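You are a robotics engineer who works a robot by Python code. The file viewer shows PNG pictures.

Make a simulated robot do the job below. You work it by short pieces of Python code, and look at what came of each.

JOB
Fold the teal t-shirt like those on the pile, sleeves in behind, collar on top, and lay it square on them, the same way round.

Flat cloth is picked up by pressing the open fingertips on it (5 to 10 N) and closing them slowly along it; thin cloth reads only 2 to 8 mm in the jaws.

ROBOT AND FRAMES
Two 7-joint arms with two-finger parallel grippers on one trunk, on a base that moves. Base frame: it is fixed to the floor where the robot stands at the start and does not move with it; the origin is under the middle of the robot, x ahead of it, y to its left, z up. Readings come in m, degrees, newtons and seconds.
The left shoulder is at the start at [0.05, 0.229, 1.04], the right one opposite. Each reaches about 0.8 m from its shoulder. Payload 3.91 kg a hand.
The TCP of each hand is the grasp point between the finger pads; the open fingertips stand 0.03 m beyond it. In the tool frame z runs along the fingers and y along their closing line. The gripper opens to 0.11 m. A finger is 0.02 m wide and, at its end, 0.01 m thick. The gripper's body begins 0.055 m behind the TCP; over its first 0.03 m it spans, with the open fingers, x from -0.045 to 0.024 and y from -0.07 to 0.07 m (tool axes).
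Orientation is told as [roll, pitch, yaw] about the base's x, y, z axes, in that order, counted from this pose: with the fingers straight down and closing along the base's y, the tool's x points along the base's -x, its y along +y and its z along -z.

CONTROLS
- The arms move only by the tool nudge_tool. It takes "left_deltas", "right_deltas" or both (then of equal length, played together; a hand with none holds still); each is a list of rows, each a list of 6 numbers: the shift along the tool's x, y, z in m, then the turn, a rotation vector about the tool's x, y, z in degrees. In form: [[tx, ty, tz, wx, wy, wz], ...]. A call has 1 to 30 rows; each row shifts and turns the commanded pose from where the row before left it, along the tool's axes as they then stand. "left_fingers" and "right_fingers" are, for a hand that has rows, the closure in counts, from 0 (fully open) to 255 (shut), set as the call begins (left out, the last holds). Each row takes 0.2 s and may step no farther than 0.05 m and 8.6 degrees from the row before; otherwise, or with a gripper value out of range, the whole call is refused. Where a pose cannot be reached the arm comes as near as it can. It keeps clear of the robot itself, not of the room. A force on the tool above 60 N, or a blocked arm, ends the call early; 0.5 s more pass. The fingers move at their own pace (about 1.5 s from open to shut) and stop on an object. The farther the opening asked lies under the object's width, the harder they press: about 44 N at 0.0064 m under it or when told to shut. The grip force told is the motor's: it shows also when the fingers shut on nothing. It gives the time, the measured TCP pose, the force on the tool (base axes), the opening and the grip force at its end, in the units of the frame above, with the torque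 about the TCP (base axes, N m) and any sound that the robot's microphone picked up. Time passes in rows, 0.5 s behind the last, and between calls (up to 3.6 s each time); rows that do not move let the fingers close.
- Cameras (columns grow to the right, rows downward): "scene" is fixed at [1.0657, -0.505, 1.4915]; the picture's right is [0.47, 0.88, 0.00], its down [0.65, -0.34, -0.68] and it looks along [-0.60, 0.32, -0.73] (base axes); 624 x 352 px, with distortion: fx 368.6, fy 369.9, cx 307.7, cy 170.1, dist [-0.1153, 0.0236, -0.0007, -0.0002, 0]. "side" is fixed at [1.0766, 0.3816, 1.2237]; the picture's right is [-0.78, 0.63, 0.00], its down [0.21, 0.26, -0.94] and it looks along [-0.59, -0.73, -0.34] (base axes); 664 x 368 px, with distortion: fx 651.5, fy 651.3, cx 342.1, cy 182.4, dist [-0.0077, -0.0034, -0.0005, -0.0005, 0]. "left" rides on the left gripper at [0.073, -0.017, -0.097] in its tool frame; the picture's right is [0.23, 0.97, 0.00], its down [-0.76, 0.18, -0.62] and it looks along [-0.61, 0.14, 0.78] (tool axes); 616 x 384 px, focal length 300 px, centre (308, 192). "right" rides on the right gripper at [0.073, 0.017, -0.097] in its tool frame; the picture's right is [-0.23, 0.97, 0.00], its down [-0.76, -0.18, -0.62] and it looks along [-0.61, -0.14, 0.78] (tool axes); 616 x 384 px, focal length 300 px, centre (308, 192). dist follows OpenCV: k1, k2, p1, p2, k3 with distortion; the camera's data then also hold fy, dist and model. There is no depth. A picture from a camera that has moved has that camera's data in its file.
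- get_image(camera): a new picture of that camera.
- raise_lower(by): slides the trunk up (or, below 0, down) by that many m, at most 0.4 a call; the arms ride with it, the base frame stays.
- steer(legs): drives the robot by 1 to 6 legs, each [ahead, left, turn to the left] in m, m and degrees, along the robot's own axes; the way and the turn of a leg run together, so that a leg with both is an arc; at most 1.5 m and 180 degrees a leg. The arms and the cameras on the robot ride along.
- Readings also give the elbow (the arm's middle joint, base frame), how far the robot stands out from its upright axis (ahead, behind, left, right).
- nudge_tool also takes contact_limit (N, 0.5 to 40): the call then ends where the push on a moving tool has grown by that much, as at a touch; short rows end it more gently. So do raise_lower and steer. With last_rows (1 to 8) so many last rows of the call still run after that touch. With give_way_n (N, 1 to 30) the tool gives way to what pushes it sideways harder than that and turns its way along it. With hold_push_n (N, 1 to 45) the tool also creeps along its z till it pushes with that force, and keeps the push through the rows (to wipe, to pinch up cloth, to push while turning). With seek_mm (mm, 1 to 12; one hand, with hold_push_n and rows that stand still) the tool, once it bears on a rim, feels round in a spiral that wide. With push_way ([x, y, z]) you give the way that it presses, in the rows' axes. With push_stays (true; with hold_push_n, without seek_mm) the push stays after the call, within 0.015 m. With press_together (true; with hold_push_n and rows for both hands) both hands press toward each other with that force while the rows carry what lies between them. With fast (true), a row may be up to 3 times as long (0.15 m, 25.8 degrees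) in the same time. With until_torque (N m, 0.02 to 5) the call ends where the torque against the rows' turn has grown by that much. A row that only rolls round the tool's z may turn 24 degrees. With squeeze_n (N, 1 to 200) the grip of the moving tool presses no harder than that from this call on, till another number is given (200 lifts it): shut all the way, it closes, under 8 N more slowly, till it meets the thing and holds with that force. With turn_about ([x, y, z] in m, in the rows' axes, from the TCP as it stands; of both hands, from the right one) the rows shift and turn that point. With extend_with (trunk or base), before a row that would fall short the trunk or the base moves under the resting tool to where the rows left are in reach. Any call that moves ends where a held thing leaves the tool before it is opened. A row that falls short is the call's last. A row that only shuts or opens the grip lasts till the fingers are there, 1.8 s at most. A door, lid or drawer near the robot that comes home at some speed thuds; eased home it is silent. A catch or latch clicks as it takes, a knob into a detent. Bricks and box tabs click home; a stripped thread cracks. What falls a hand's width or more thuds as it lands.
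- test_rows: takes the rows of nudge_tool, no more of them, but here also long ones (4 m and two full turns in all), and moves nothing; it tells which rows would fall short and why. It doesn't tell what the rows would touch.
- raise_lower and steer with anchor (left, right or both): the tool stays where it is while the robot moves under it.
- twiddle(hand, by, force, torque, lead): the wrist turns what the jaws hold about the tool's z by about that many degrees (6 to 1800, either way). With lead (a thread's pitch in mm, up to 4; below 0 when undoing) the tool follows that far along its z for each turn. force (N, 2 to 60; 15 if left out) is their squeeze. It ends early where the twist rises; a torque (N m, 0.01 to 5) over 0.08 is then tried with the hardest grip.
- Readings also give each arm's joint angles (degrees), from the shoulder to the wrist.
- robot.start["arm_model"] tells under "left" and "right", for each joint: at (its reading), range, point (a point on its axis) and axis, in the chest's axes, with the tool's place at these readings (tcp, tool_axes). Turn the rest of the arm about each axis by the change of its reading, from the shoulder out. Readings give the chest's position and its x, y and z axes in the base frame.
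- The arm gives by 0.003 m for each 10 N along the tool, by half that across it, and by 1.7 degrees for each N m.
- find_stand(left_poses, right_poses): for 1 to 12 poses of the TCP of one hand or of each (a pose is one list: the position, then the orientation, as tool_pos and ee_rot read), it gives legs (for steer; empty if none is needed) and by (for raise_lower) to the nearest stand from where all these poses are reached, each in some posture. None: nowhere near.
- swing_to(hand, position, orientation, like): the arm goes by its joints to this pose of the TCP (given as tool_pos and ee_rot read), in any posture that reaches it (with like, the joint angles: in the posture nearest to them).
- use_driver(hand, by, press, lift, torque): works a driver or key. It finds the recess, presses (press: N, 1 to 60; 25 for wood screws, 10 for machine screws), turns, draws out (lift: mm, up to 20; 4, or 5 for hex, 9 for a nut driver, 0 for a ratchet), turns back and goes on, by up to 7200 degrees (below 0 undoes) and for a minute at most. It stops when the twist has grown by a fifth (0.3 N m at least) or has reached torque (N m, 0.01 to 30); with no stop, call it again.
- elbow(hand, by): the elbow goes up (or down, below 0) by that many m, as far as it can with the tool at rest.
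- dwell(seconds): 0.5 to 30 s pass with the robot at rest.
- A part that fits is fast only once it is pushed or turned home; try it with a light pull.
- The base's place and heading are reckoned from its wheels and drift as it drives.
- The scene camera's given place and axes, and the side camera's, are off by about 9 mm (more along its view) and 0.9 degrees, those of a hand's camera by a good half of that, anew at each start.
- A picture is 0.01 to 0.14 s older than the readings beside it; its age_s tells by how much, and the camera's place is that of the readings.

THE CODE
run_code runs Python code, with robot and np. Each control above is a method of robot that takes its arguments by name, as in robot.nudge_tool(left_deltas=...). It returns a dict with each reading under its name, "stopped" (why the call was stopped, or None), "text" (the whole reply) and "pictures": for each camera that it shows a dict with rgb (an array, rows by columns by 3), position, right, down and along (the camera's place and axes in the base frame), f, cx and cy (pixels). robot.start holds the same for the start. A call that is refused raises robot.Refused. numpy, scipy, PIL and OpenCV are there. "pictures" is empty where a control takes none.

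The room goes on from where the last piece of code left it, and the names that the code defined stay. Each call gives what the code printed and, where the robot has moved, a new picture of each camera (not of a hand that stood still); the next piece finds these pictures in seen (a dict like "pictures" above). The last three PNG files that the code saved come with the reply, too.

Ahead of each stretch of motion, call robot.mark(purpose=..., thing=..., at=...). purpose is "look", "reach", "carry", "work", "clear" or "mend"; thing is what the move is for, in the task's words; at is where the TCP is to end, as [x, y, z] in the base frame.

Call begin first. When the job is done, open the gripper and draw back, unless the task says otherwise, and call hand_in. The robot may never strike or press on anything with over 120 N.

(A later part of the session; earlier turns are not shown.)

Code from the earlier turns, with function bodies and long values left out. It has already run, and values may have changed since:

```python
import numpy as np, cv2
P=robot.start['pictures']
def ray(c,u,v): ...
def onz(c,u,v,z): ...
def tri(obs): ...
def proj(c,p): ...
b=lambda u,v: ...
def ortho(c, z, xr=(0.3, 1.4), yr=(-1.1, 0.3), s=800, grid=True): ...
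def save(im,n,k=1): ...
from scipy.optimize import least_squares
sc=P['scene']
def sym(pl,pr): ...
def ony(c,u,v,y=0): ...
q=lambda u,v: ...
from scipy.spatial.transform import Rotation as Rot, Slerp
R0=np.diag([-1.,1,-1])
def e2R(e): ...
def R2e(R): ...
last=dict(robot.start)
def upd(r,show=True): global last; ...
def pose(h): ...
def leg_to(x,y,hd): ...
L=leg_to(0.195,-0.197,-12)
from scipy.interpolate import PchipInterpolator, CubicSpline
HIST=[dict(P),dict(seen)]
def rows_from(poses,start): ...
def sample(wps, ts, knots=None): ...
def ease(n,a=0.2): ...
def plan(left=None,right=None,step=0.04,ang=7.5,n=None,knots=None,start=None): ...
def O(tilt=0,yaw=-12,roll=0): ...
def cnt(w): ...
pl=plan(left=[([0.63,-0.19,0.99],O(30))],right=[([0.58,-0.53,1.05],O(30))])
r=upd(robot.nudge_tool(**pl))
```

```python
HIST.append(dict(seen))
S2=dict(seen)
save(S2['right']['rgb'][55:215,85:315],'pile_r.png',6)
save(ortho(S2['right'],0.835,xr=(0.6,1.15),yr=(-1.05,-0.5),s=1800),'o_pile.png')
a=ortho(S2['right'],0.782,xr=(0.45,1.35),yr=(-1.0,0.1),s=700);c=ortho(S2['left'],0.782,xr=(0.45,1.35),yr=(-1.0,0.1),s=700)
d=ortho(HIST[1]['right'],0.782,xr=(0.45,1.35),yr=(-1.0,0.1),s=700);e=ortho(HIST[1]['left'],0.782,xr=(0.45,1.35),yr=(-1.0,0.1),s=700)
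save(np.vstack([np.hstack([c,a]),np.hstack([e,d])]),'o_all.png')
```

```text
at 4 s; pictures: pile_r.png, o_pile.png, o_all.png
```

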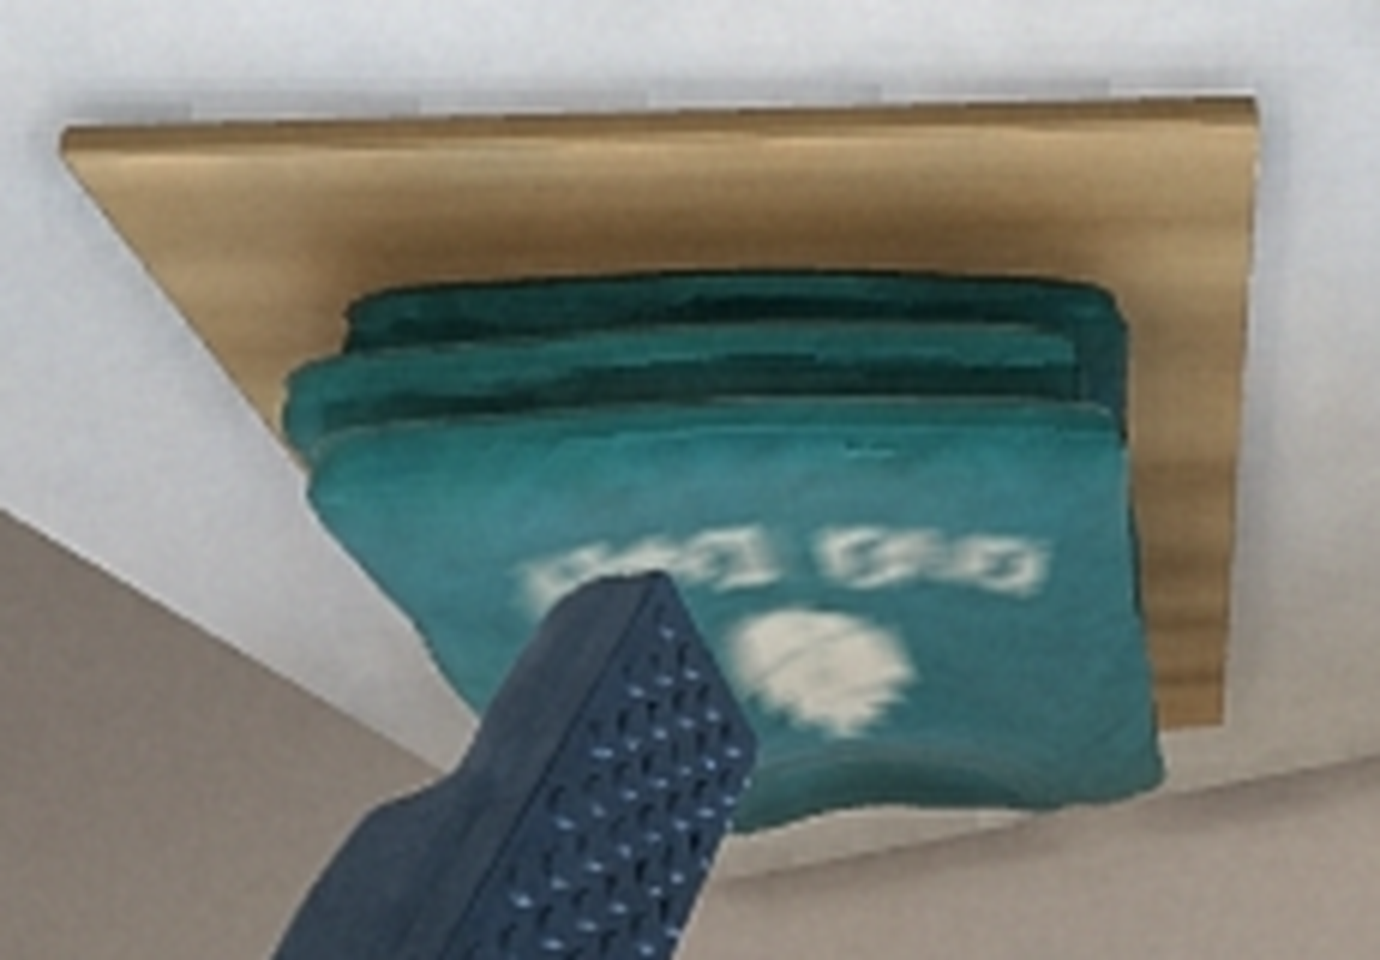

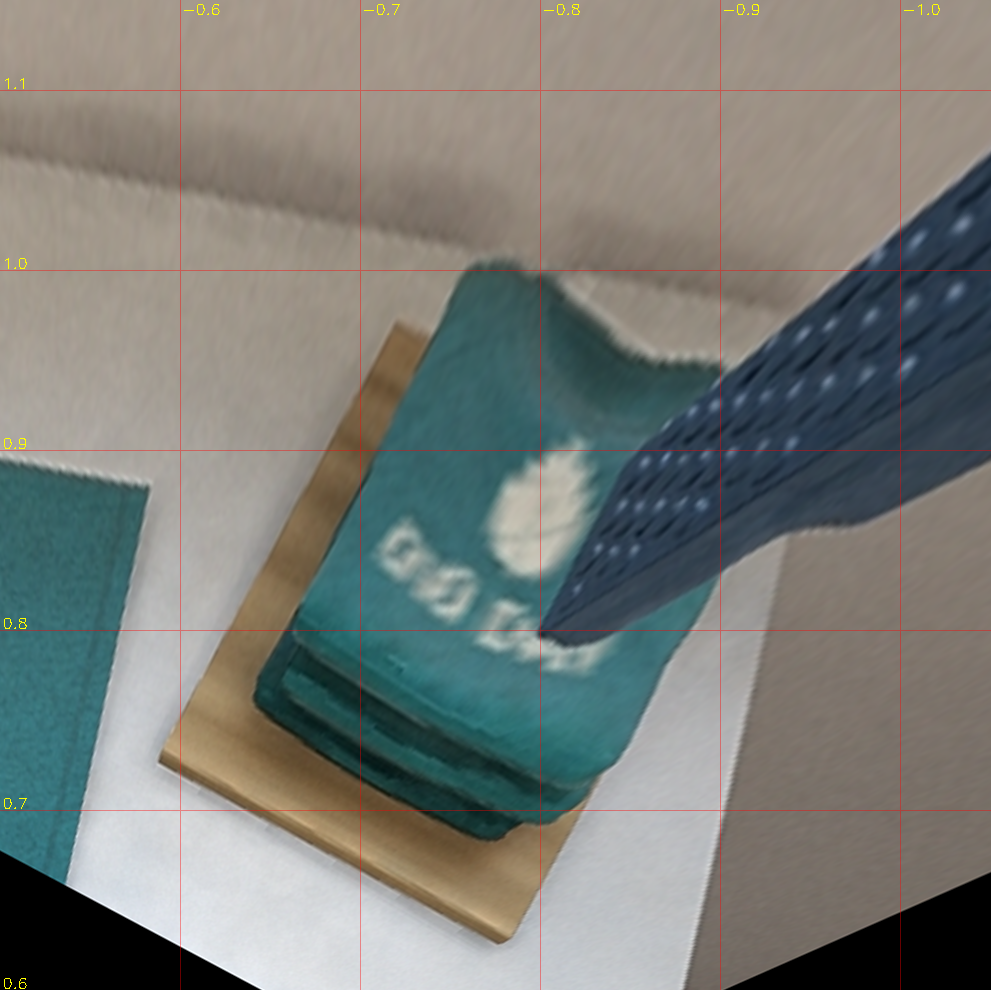

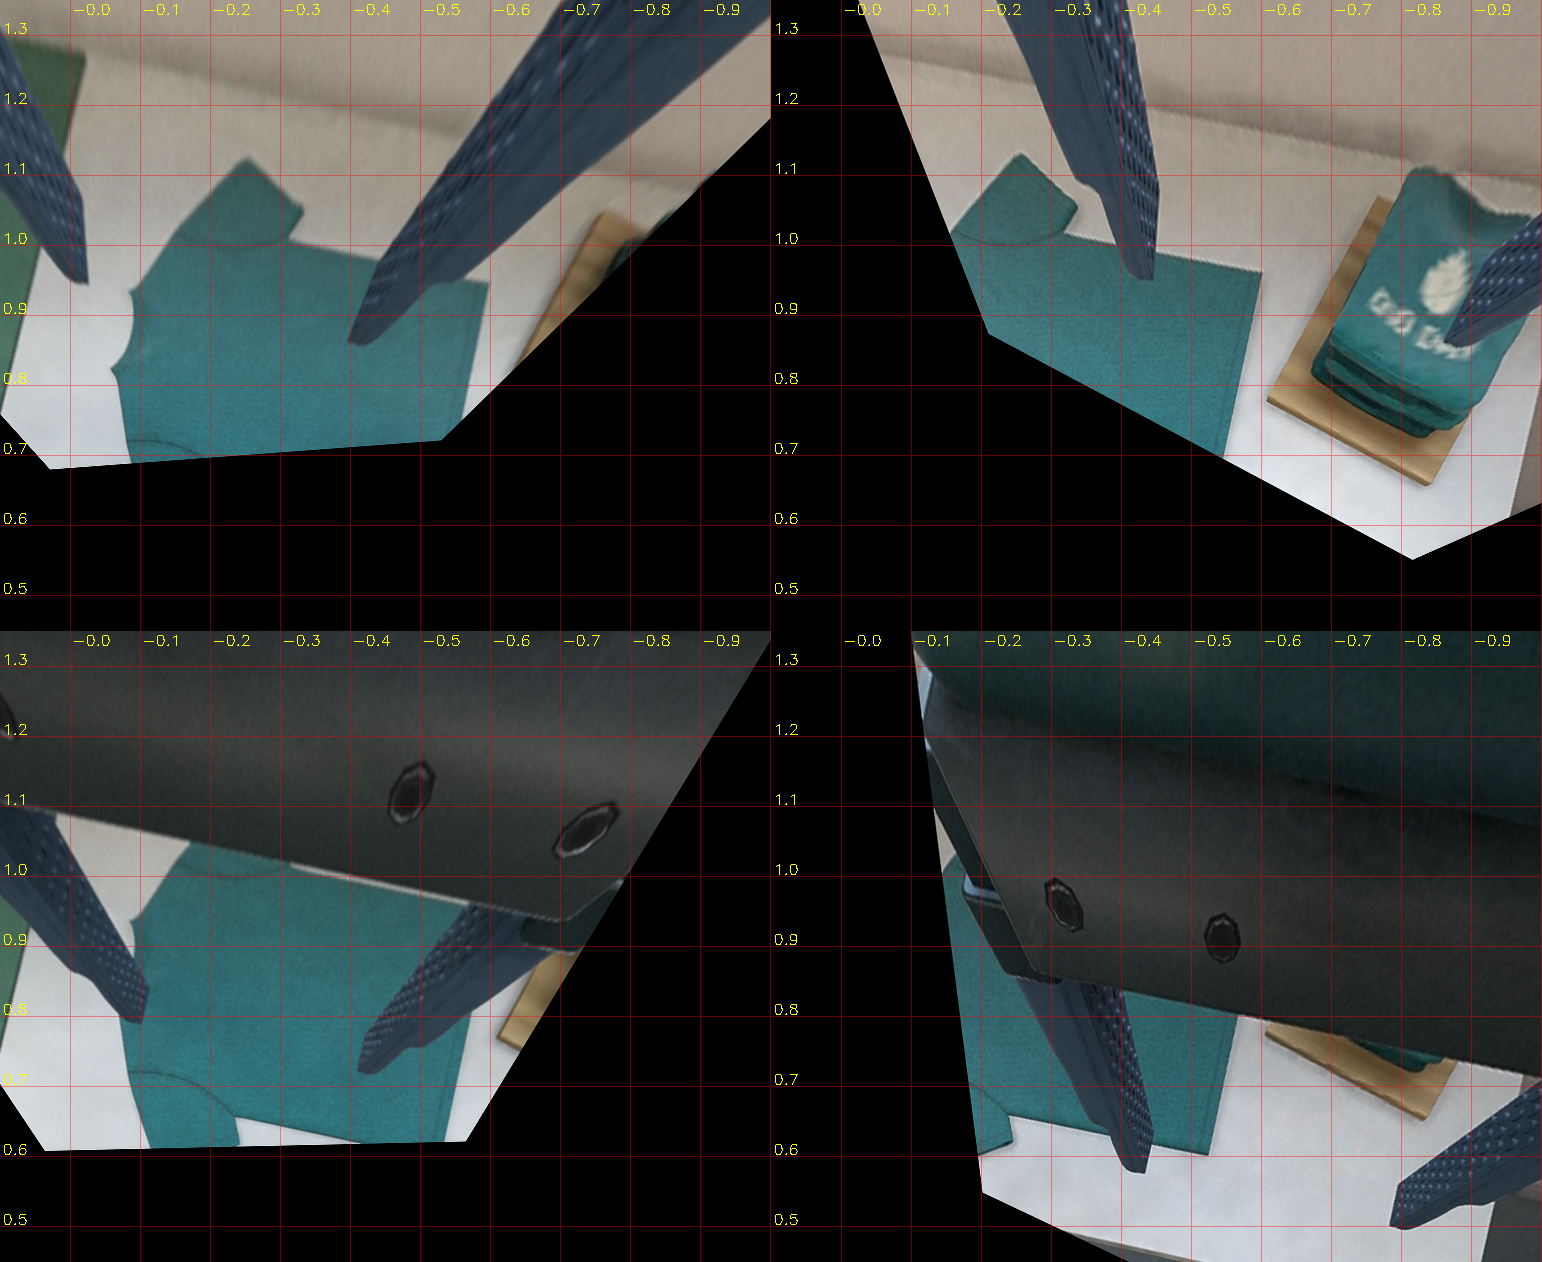

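```python
B3=lambda u,v:b(u,v)
r6=lambda u,v:((u+.5)/6-.5+85,(v+.5)/6-.5+55)
obs={
 ('scene',0):dict(tabR=B3(95,727),tabL=B3(1307,475),hemN=B3(618,776),S1N=B3(965,651),S2N=B3(1058,566),pitN=B3(998,685),neckN=B3(1313,753),neckF=B3(1392,891),b1=B3(197,1017),b2=B3(580,1043)),
 ('side',0):dict(tabR=B3(692,461),hemN=B3(660,684),S1N=B3(935,886),S2N=B3(1165,963),pitN=B3(868,930),b1=q(965,285),b2=q(805,712)),
 ('right',0):dict(tabL=(600,157),hemN=(230,226),S1N=(374,209),S2N=(436,182)),
 ('left',0):dict(tabL=(362,157),S1N=(59,117),neckN=(208,248)),
 ('right',1):dict(tabR=(75,105),hemN=(368,139),S1N=(570,76),pitN=(574,96),b1=(224,222),b2=(356,227)),
 ('left',1):dict(S1N=(330,5),pitN=(334,47),neckN=(412,233),b2=(34,136)),
 ('right',2):dict(b1=r6(62,150),b2=r6(1260,125),b3=r6(1223,724),hemF=(339,132),S1F=(485,113),S2F=(528,120),pitF=(497,99)),
 ('left',2):dict(hemF=(86,123),pitF=(258,156),S1F=(250,167),S2F=(295,185),neckF=(392,149),neckN=(436,106),b3=(48,145))}
tiles=[]
for (c,i),o in obs.items():
    im=HIST[i][c]['rgb']
    for n,(u,v) in o.items():
        M=np.array([[8,0,80-8*u],[0,8,80-8*v]],float)
        t=cv2.warpAffine(im,M,(160,160),flags=cv2.INTER_CUBIC)
        cv2.drawMarker(t,(80,80),(255,0,0),cv2.MARKER_CROSS,12,1);cv2.putText(t,f'{c}{i} {n}',(2,12),0,0.45,(255,255,0),1);tiles.append(t)
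while len(tiles)%10: tiles.append(tiles[0]*0)
save(np.vstack([np.hstack(tiles[i:i+10]) for i in range(0,len(tiles),10)]),'tiles.png')
```

```text
at 4 s; pictures: tiles.png
```

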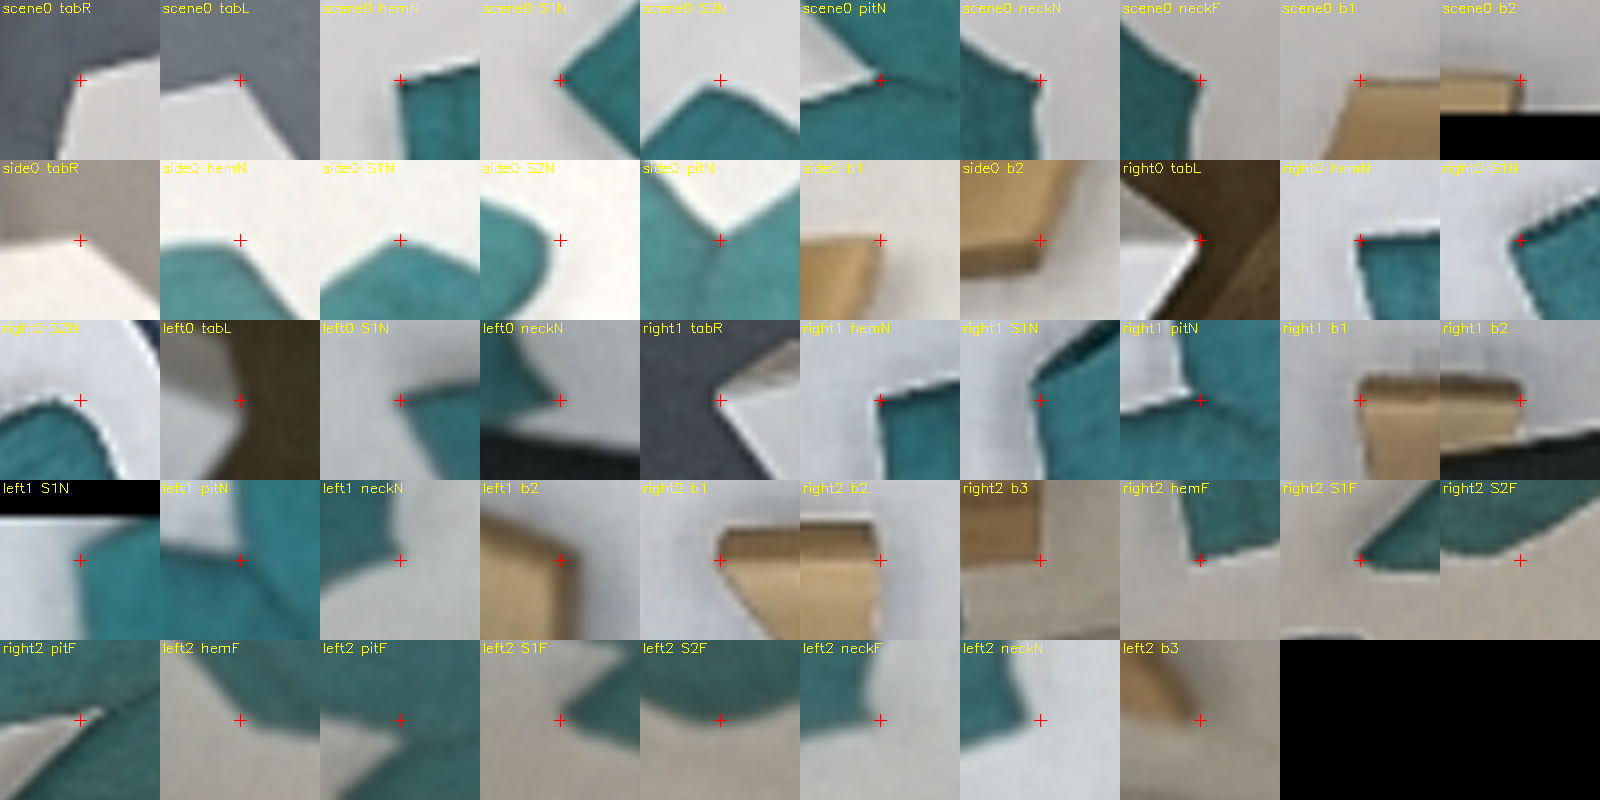

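```python
fix={('scene',0):dict(S2N=(-1,0.5),hemN=(-.3,.3),neckN=(.5,.3)),('side',0):dict(S2N=(-.7,0)),('right',0):dict(S1N=(-1.3,0),S2N=(-1,-.3),hemN=(-.5,0)),('left',0):dict(tabL=(0,2.5),S1N=(-1,0)),
('right',1):dict(S1N=(-1,-2),hemN=(-.7,0),pitN=(-.7,-.3)),('left',1):dict(S1N=(-.5,-1),neckN=(0,-.5)),('right',2):dict(hemF=(-.7,1),S1F=(-.5,.5),S2F=(-5,0),pitF=(3,-1.3),b3=(0,.5)),('left',2):dict(hemF=(1,.7),pitF=(.7,2.3),S2F=(0,.8),neckN=(-1.5,.5),neckF=(-1,.7),b3=(0,1))}
for k,f in fix.items():
    for n,d in f.items(): obs[k][n]=tuple(np.array(obs[k][n])+d)
obs[('side',0)]['logo']=q(135,293);obs[('right',2)]['logo']=r6(822,668)
obs[('side',0)]['txt']=q(365,352);obs[('right',2)]['txt']=r6(1045,563)
def tips(h,pz=None):
    p,R=pz or pose(h);w=last[h+'_gripper_width']/2+0.005
    return [p+R@np.array([0,s*w,0.03]) for s in (-1,1)]
def tile(im,u,v,txt,k=8,n=160):
    M=np.array([[k,0,n/2-k*u],[0,k,n/2-k*v]],float)
    t=cv2.warpAffine(im,M,(n,n),flags=cv2.INTER_CUBIC)
    cv2.drawMarker(t,(n//2,n//2),(255,0,0),cv2.MARKER_CROSS,12,1);cv2.putText(t,txt,(2,12),0,0.45,(255,255,0),1);return t
T2=tips('left')+tips('right');rowsI=[]
for c in ('scene','side'):
    uv=proj(S2[c],np.array(T2))[0];print(uv)
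    rowsI.append(np.hstack([tile(S2[c]['rgb'],u,v,c,8,320) for u,v in uv]))
save(np.vstack(rowsI),'tiles.png')
```

```text
[[316.8121 166.4184]
 [372.863  154.63  ]
 [126.9203 192.1125]
 [197.3599 177.8554]]
[[297.8936 170.0287]
 [341.685  201.3235]
 [201.8801  78.6992]
 [223.7322  92.3048]]
at 4 s; pictures: tiles.png
```

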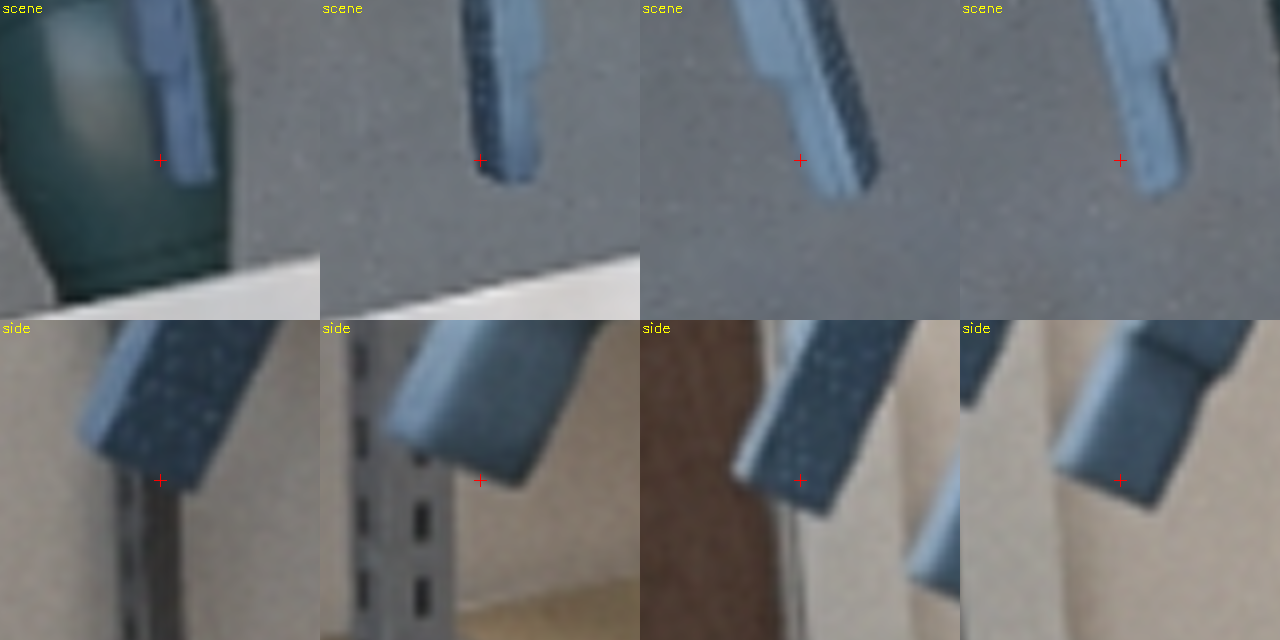

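```python
tipobs=[]
for c,ds in (('scene',[(33,10),(33,8),(43,20),(40,20)]),('side',[(-22,-16),(-27,-22),(-20,14),(-15,8)])):
    uv=proj(S2[c],np.array(T2))[0]
    for p,u,d in zip(T2,uv,ds): tipobs.append((c,p,u+np.array(d)/8))
def adj(c,x):
    c=dict(c);A=np.array([c['right'],c['down'],c['along']]).T
    U,_,Vt=np.linalg.svd(A);A=U@Vt
    c['position']=np.array(c['position'])+A@x[:3];A=A@Rot.from_rotvec(x[3:]).as_matrix()
    c['right'],c['down'],c['along']=A.T;return c
names=sorted({n for o in obs.values() for n in o});cams=['scene','side','left','right']
zk=lambda n:0 if n.startswith('tab') else 1 if n in('b1','b2','b3') else 2 if n in('logo','txt') else 3
def unpack(x):
    C={c:x[6*i:6*i+6] for i,c in enumerate(cams)};od=x[24:27];zs=x[27:30];zs=np.r_[zs,zs[0]+0.003]
    return C,od,{n:np.r_[x[30+2*i:32+2*i],zs[zk(n)]] for i,n in enumerate(names)}
def res(x):
    C,od,pt=unpack(x);out=[]
    for (c,i),o in obs.items():
        cam=adj(HIST[i][c],C[c])
        for n,uv in o.items():
            p=pt[n]
            if i==0 and c in('left','right'): p=Rot.from_rotvec([0,0,od[2]]).apply(p)+np.r_[od[:2],0]
            out+=list((proj(cam,p)[0][0]-uv)/1.0)
    for c,p,uv in tipobs: out+=list((proj(adj(S2[c],C[c]),p)[0][0]-uv)/1.5)
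    for c in cams:
        k=1 if c in('scene','side') else 0.6
        out+=list(C[c][:3]/(0.007*k))+list(C[c][3:]/(0.012*k))
    out+=list(od/np.array([.005,.005,.005]))
    return np.array(out)
x0=np.r_[np.zeros(27),0.78,0.79,0.84,np.zeros(2*len(names))]
for i,n in enumerate(names):
    (c,j),o=[(k,o) for k,o in obs.items() if n in o][0];x0[30+2*i:32+2*i]=onz(HIST[j][c],*o[n],0.785)[:2]
sol=least_squares(res,x0,loss='soft_l1',x_scale=0.01);CC,od,PT=unpack(sol.x)
print(np.sqrt(np.mean(sol.fun**2)),od)
for c in cams: print(c,CC[c][:3],np.degrees(CC[c][3:]))
for n in names: print(n,PT[n])
cal=lambda S,c:adj(S[c],CC[c])
ZT=PT['tabR'][2]
d=(PT['pitN']-PT['hemN'])+(PT['pitF']-PT['hemF']);A_=d/np.linalg.norm(d);N_=np.array([A_[1],-A_[0],0]);O_=(PT['hemN']+PT['hemF']+PT['pitN']+PT['pitF'])/4
O_=O_+A_*((PT['neckN']+PT['neckF'])/2-O_)@np.outer(A_,np.ones(3))*0+A_*(((PT['neckN']+PT['neckF'])/2-O_)@A_)
print('A',A_,np.degrees(np.arctan2(N_[1],N_[0])),'O',O_)
for n in names: print(n,'s %.3f t %.3f'%(-(PT[n]-O_)@A_,(PT[n]-O_)@N_))
save(ortho(cal(S2,'right'),PT['logo'][2],xr=(0.6,1.15),yr=(-1.05,-0.5),s=1800),'o_pile.png')
```

```text
5.292875344769525 [-0.0001 -0.0043  0.0007]
scene [-0.0028 -0.0019 -0.0079] [ 0.1261 -0.3641  0.2495]
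side [ 0.0005  0.0013 -0.0098] [-0.0847  0.2221  0.6316]
left [ 0.0018 -0.0005  0.0065] [-0.5016 -0.1108 -0.3808]
right [-0.0017 -0.0007 -0.0043] [-0.0513  0.0875  0.4171]
S1F [ 1.0629 -0.3348  0.782 ]
S1N [ 0.6238 -0.2423  0.782 ]
S2F [ 1.141  -0.2525  0.782 ]
S2N [ 0.5845 -0.1297  0.782 ]
b1 [ 0.6515 -0.8325  0.7871]
b2 [ 0.7759 -0.6051  0.7871]
b3 [ 1.0617 -0.7612  0.7871]
hemF [ 0.9603 -0.6031  0.782 ]
hemN [ 0.6014 -0.5241  0.782 ]
logo [ 0.8458 -0.786   0.848 ]
neckF [ 0.9421 -0.0835  0.782 ]
neckN [ 0.8315 -0.059   0.782 ]
pitF [ 1.0234 -0.3124  0.782 ]
pitN [ 0.6625 -0.2345  0.782 ]
tabL [0.5984 0.138  0.779 ]
tabR [ 0.3622 -0.8966  0.779 ]
txt [ 0.8247 -0.6994  0.848 ]
A [0.2092 0.9779 0.    ] -12.078205922839865 O [ 0.8863 -0.0711  0.782 ]
S1F s 0.221 t 0.228
S1N s 0.222 t -0.221
S2F s 0.124 t 0.287
S2N s 0.120 t -0.283
b1 s 0.794 t -0.070
b2 s 0.545 t 0.004
b3 s 0.638 t 0.316
hemF s 0.505 t 0.184
hemN s 0.503 t -0.184
logo s 0.707 t 0.110
neckF s 0.000 t 0.057
neckN s -0.000 t -0.056
pitF s 0.207 t 0.185
pitN s 0.207 t -0.185
tabL s -0.144 t -0.325
tabR s 0.917 t -0.340
txt s 0.627 t 0.071
at 4 s; pictures: o_pile.png
```

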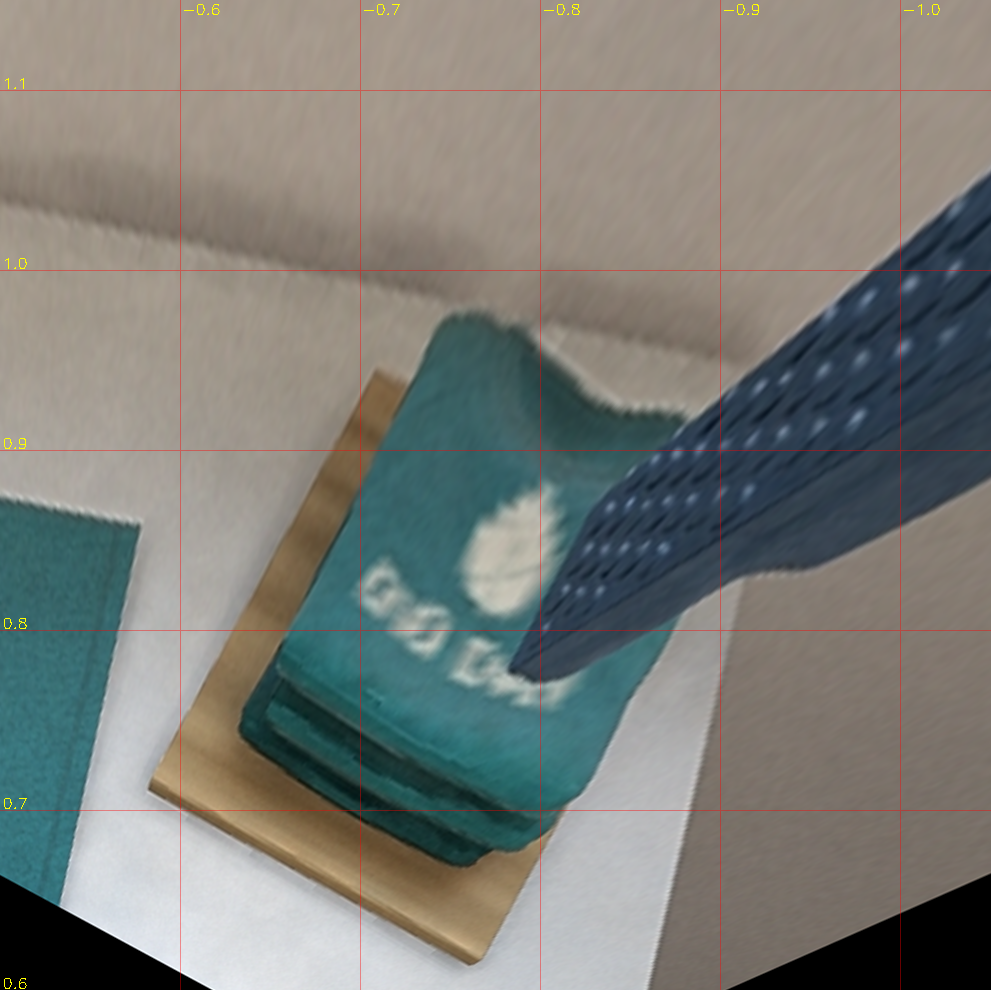

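```python
k=0
for (c,i),o in obs.items():
    for n in o:
        e=sol.fun[k:k+2];k+=2
        if np.abs(e).max()>1.5: print(c,i,n,e)
print(sol.fun[k:k+16])
sd,rt=cal(S2,'side'),cal(S2,'right')
print(tri([(sd,*q(135,293)),(rt,*r6(822,668))]))
print(tri([(sd,*q(365,352)),(rt,*r6(1045,563))]))
print('corner',tri([(sd,*q(585,410)),(rt,*r6(1122,445))]))
for z in (0.835,0.842,0.848):
    save(np.hstack([ortho(cc,z,xr=(0.65,1.05),yr=(-0.97,-0.6),s=1600) for cc in (sd,rt)]),f'p{z}.png')
```

```text
side 0 S1N [-1.8915  1.4801]
side 0 logo [ 0.3941 -2.0683]
left 0 S1N [ 1.1474 -1.8936]
left 1 neckN [ 36.7764 -51.9749]
right 2 b2 [ 0.0516 -1.738 ]
right 2 txt [-0.4226 -1.5998]
left 2 S2F [-2.2249  0.3046]
[-0.3286  0.3222 -0.754   0.3782  0.7661 -0.1081  0.2794 -0.1784  0.1308  0.4233  0.3978  0.2412 -0.2259 -0.7486 -0.5962 -0.4716]
(array([ 0.8468, -0.7877,  0.8442]), [np.float64(0.00019327262730322982), np.float64(0.0001932726273031476)])
(array([ 0.8242, -0.6985,  0.8508]), [np.float64(0.0006057602167181835), np.float64(0.0006057602167181198)])
corner (array([ 0.7952, -0.6579,  0.8442]), [np.float64(0.002564501279385204), np.float64(0.0025645012793851147)])
at 4 s; pictures: p0.835.png, p0.842.png, p0.848.png
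```

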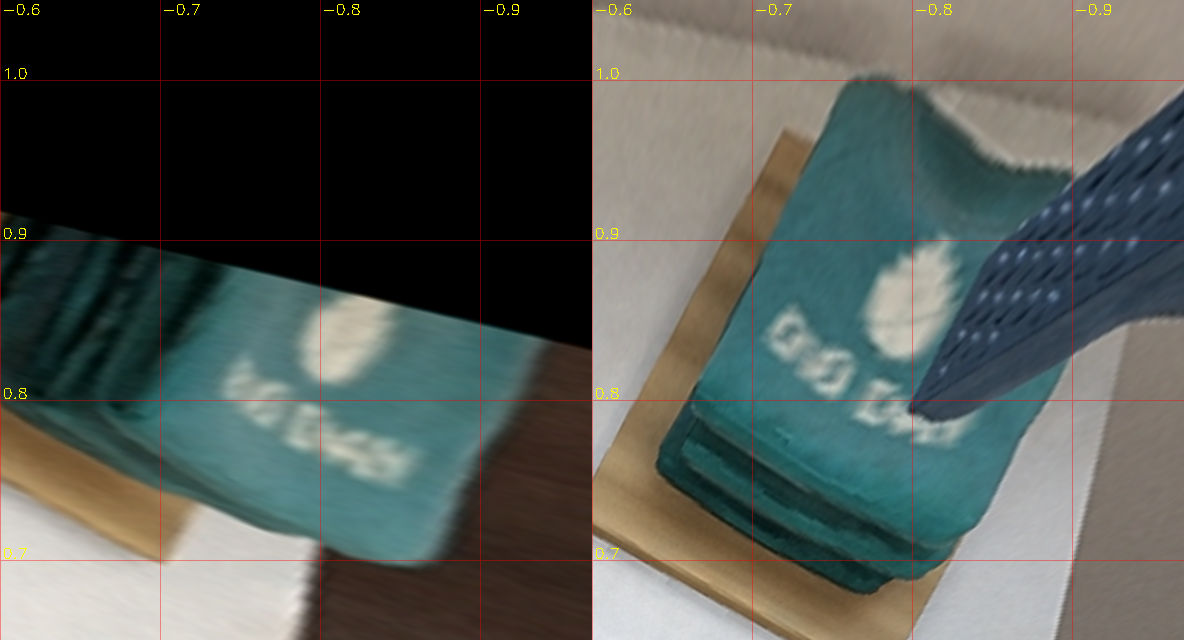

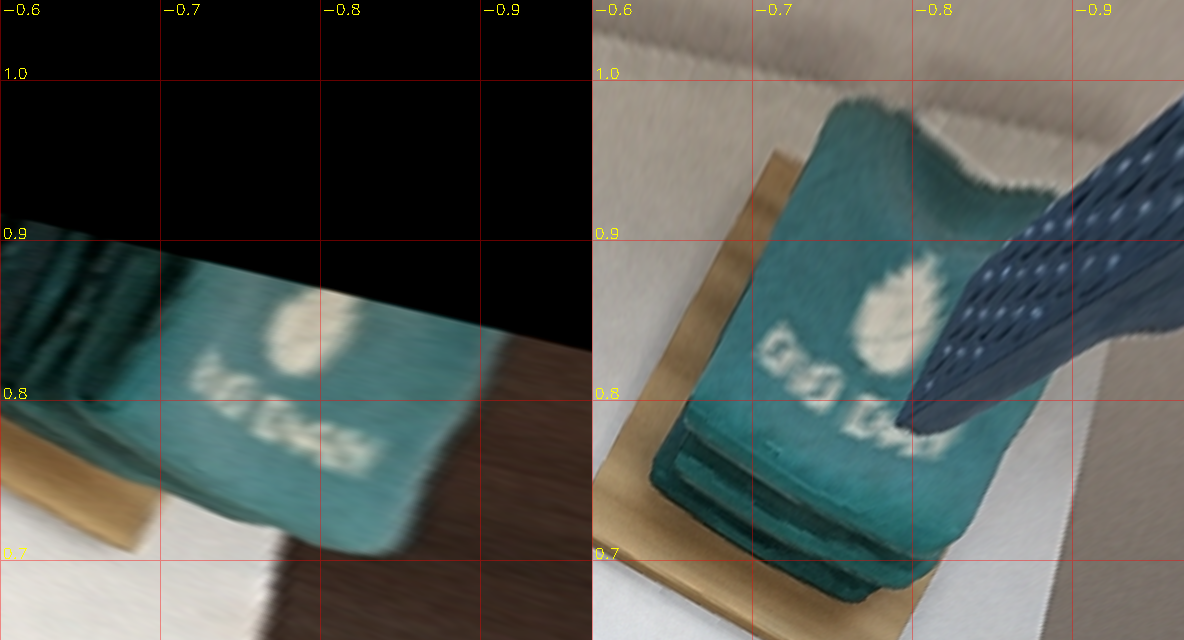

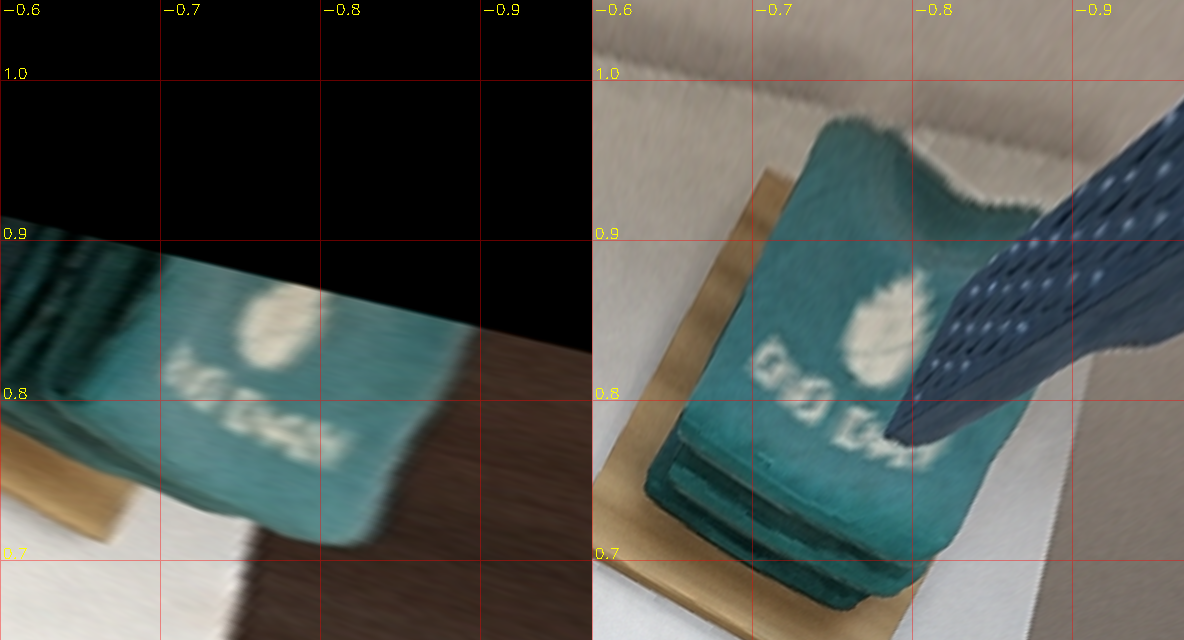

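```python
obs[('left',1)]['neckF']=obs[('left',1)].pop('neckN')
sol=least_squares(res,sol.x,loss='soft_l1',x_scale=0.01);CC,od,PT=unpack(sol.x);print(np.sqrt(np.mean(sol.fun**2)),PT['hemN'],PT['S2N'],PT['tabR'])
ZT=0.779
def ST(s,t,z=None,Og=None):
    p=(O_ if Og is None else Og)-A_*s+N_*t;p=p.copy();p[2]=ZT if z is None else z;return p
def tcp_at(p,R):
    # p: lowest edge of the fingertips
    xs=0.01*np.sign(-R[2,0]) if abs(R[2,0])>0.03 else 0
    return np.array(p)-R@np.array([xs,0,0.03])
Rg=O(30)
gL=tcp_at(ST(0.135,-0.250,ZT+0.014),Rg);gR=tcp_at(ST(0.466,-0.168,ZT+0.014),Rg)
pl=plan(left=[(gL+[0,0,0.05],Rg),(gL,Rg)],right=[(gR+[0,0,0.05],Rg),(gR,Rg)])
print(gL,gR,len(pl['left_deltas']),robot.test_rows(**pl)['text'])
robot.mark(purpose='reach',thing='teal t-shirt',at=list(map(float,gL)))
r=upd(robot.nudge_tool(**pl,left_fingers=cnt(0.05),right_fingers=cnt(0.05)))
```

```text
0.644443750163633 [ 0.6015 -0.5235  0.7832] [ 0.5846 -0.1295  0.7832] [ 0.3626 -0.8954  0.7802]
[ 0.6073 -0.1495  0.824 ] [ 0.6183 -0.4904  0.824 ] 8 every row is in reach
t 5.6 stopped None
left [ 0.6082 -0.1488  0.824 ] [-0.1, -30.2, -11.8] F [0.3, 0.3, 0.2] w 0.0505 0.1 q [106.3, 38.5, -118.7, 133.5, -125.0, 72.3, -76.3]
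right [ 0.6197 -0.4892  0.824 ] [0.1, -30.3, -11.6] F [-0.8, -0.4, -0.1] w 0.0495 0.0 q [-57.3, 140.3, 39.3, 119.7, -117.9, 47.4, -90.3]
at 6 s; pictures: scene, right, left, side
```

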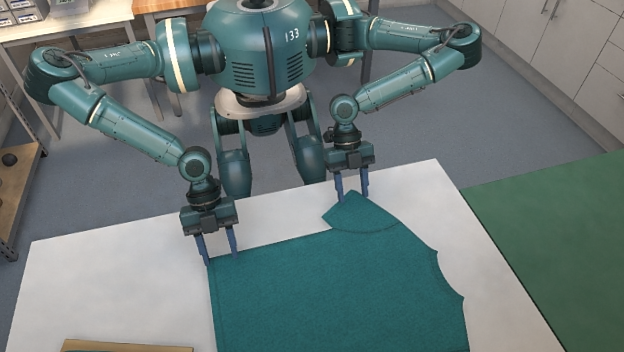

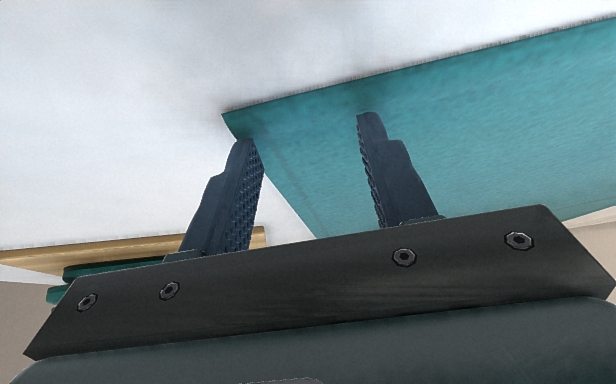

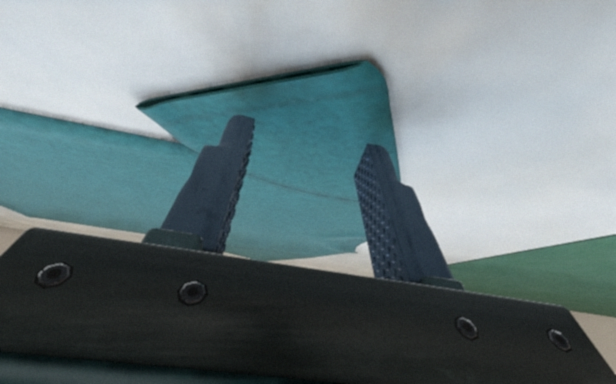

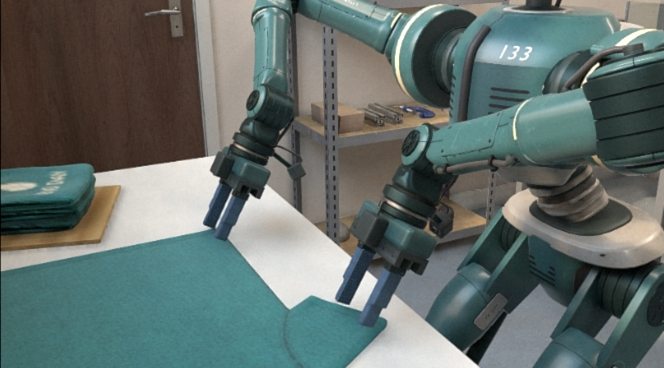

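```python
HIST.append(dict(seen))
def foot(h,im,xr,yr,s):
    p,R=pose(h);w=last[h+'_gripper_width']/2
    for sg in(-1,1):
        c=[p+R@np.array([x,sg*y,0.03]) for x,y in((.01,w),(.01,w+.01),(-.01,w+.01),(-.01,w))]
        cv2.polylines(im,[np.int32([[(yr[1]-k[1])*s,(xr[1]-k[0])*s] for k in c])],True,(255,255,0),1)
    return im
def near(S,h,z,half=0.1,s=3000):
    p,R=pose(h);p=p+R@[0,0,0.03];xr=(p[0]-half,p[0]+half);yr=(p[1]-half,p[1]+half)
    return foot(h,ortho(cal(S,h),z,xr,yr,s)[:int(2*half*s),:int(2*half*s)].copy(),xr,yr,s)
save(np.hstack([near(seen,h,ZT+0.004) for h in('left','right')]),'near.png')
save(seen['left']['rgb'][30:230,100:440],'l.png',4)
```

```text
at 6 s; pictures: near.png, l.png
```

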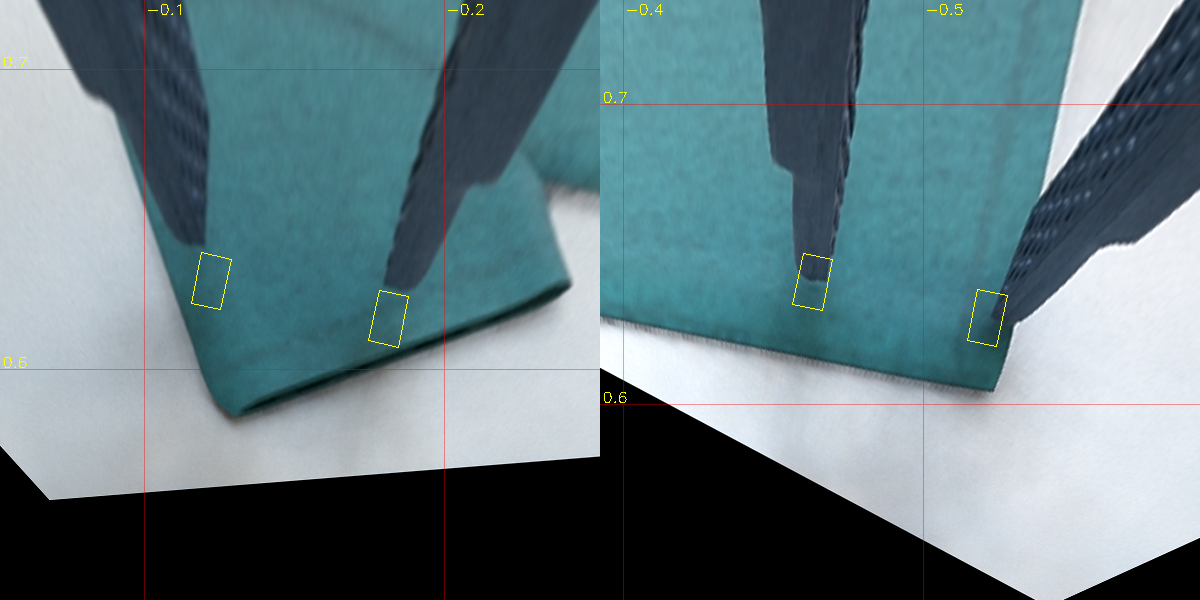

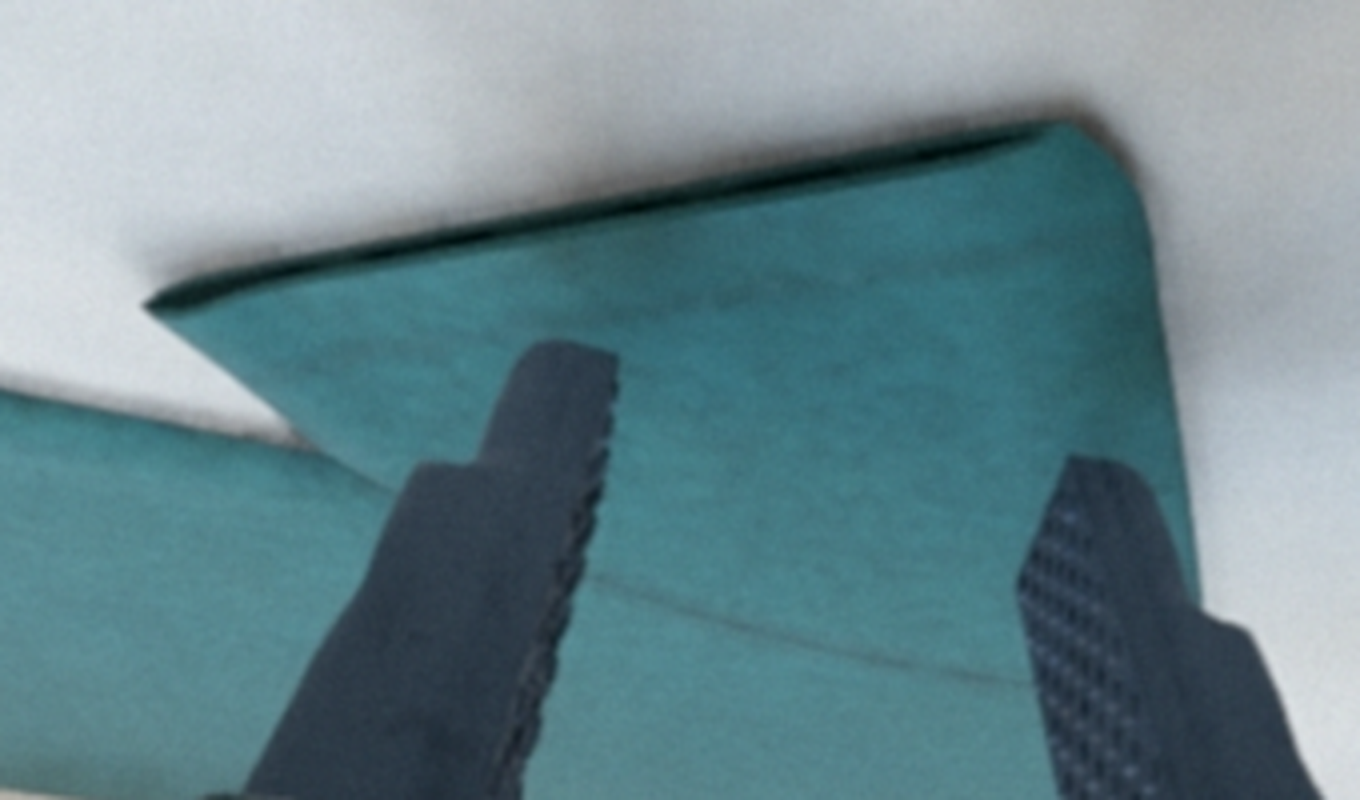

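```python
def line(h,d,n):
    p,R=pose(h);return [[float(x) for x in np.r_[R.T@np.array(d)/n,0,0,0]] for _ in range(n)]
Z6=[[0.]*6]
def down(h): return [float(x) for x in pose(h)[1].T@np.array([0,0,-1.])]
robot.mark(purpose='reach',thing='teal t-shirt',at=[0.608,-0.149,0.811])
r=upd(robot.nudge_tool(left_deltas=line('left',A_*0.002+[0,0,-0.006],1)+Z6*4,right_deltas=line('right',[0,0,-0.006],1)+Z6*4,hold_push_n=7,push_way=down('left')))
print(r['text'])
```

```text
t 6.8 stopped None
left [ 0.6079 -0.1465  0.8117] [-0.2, -30.5, -11.8] F [0.2, 1.5, 9.5] w 0.0503 0.1 q [104.3, 38.6, -119.9, 133.3, -128.2, 71.9, -75.4]
right [ 0.6196 -0.4892  0.816 ] [-0.3, -30.9, -11.2] F [0.3, 0.4, 7.1] w 0.0495 0.1 q [-58.8, 140.7, 39.1, 119.5, -120.7, 47.4, -88.4]
t: 6.8
left_tool_pos: [0.6079, -0.1465, 0.8117]
left_ee_rot: [-0.2, -30.5, -11.8]
left_contact_force: [0.2, 1.5, 9.5]
left_mean force: [0.03, 0.68, 3.69]
left_wrist_torque: [-0.09, 0.0, -0.02]
left_gripper_width: 0.0503
left_gripper_force: 0.1
left_joint angles: [104.3, 38.6, -119.9, 133.3, -128.2, 71.9, -75.4]
left_elbow: [0.566, 0.1451, 1.0931]
right_tool_pos: [0.6196, -0.4892, 0.816]
right_ee_rot: [-0.3, -30.9, -11.2]
right_contact_force: [0.3, 0.4, 7.1]
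right_mean force: [-0.48, 0.3, 5.96]
right_wrist_torque: [-0.22, -0.09, 0.02]
right_gripper_width: 0.0495
right_gripper_force: 0.1
right_joint angles: [-58.8, 140.7, 39.1, 119.5, -120.7, 47.4, -88.4]
right_elbow: [0.3678, -0.655, 1.1553]
left joints allow a turn about the tool's z of: [110.0, -300.0]
right joints allow a turn about the tool's z of: [260.0, -90.0]
trunk travel left (down, up): [-0.26, 0.243]
robot x, y, heading: [0.1894, -0.1936, -11.9]
stands out: [0.5, 0.3, 0.48, 0.49]
chest position: [0.1892, -0.1919, 1.0396]
chest axes: [[0.978, -0.2088, 0.0012], [0.2088, 0.978, -0.0002], [-0.0012, 0.0004, 1.0]]
at 7 s; pictures: scene, right, left, side
```

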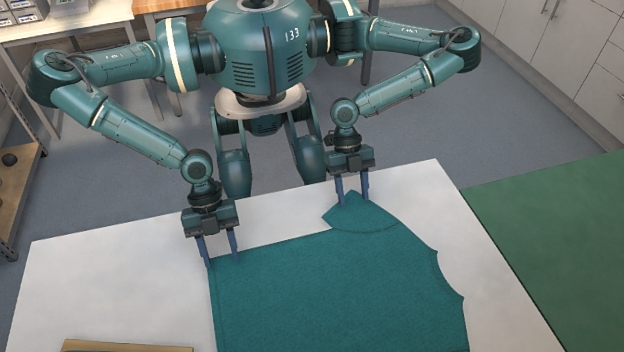

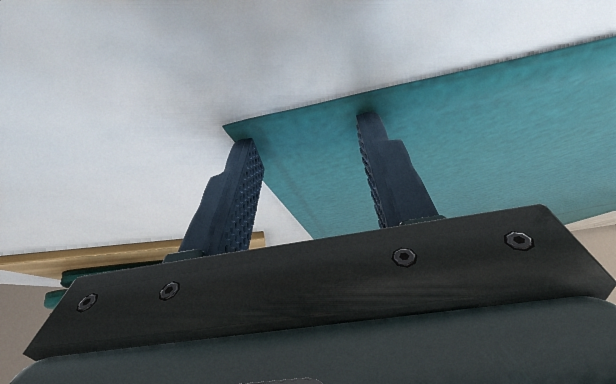

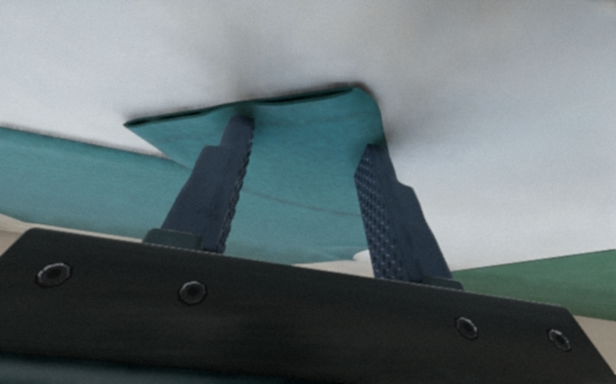

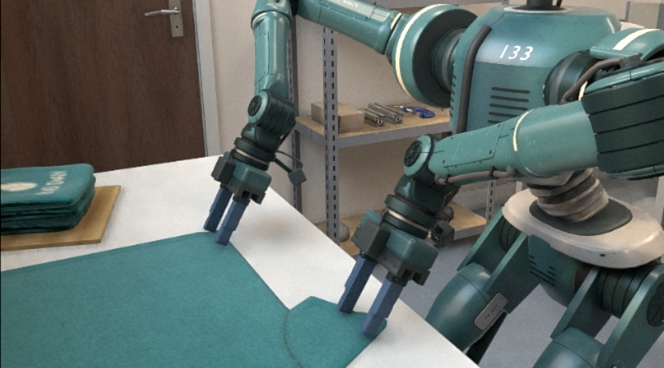

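```python
robot.mark(purpose='reach',thing='teal t-shirt',at=[0.606,-0.154,0.812])
r=upd(robot.nudge_tool(left_deltas=line('left',-A_*0.008,3)+Z6*3,right_deltas=line('right',A_*0.024,3)+Z6*3,left_fingers=255,right_fingers=255,hold_push_n=7,push_way=down('left')))
```

```text
t 8.2 stopped None
left [ 0.6066 -0.1556  0.8118] [0.0, -30.1, -12.0] F [0.0, 0.2, 6.9] w 0.0043 12.6 q [104.0, 36.6, -119.0, 132.3, -127.0, 72.5, -74.9]
right [ 0.6251 -0.4663  0.8162] [0.4, -30.6, -12.2] F [0.7, -0.7, 5.7] w 0.0037 13.7 q [-60.1, 144.6, 41.3, 118.7, -119.6, 48.5, -85.0]
at 8 s; pictures: scene, right, left, side
```

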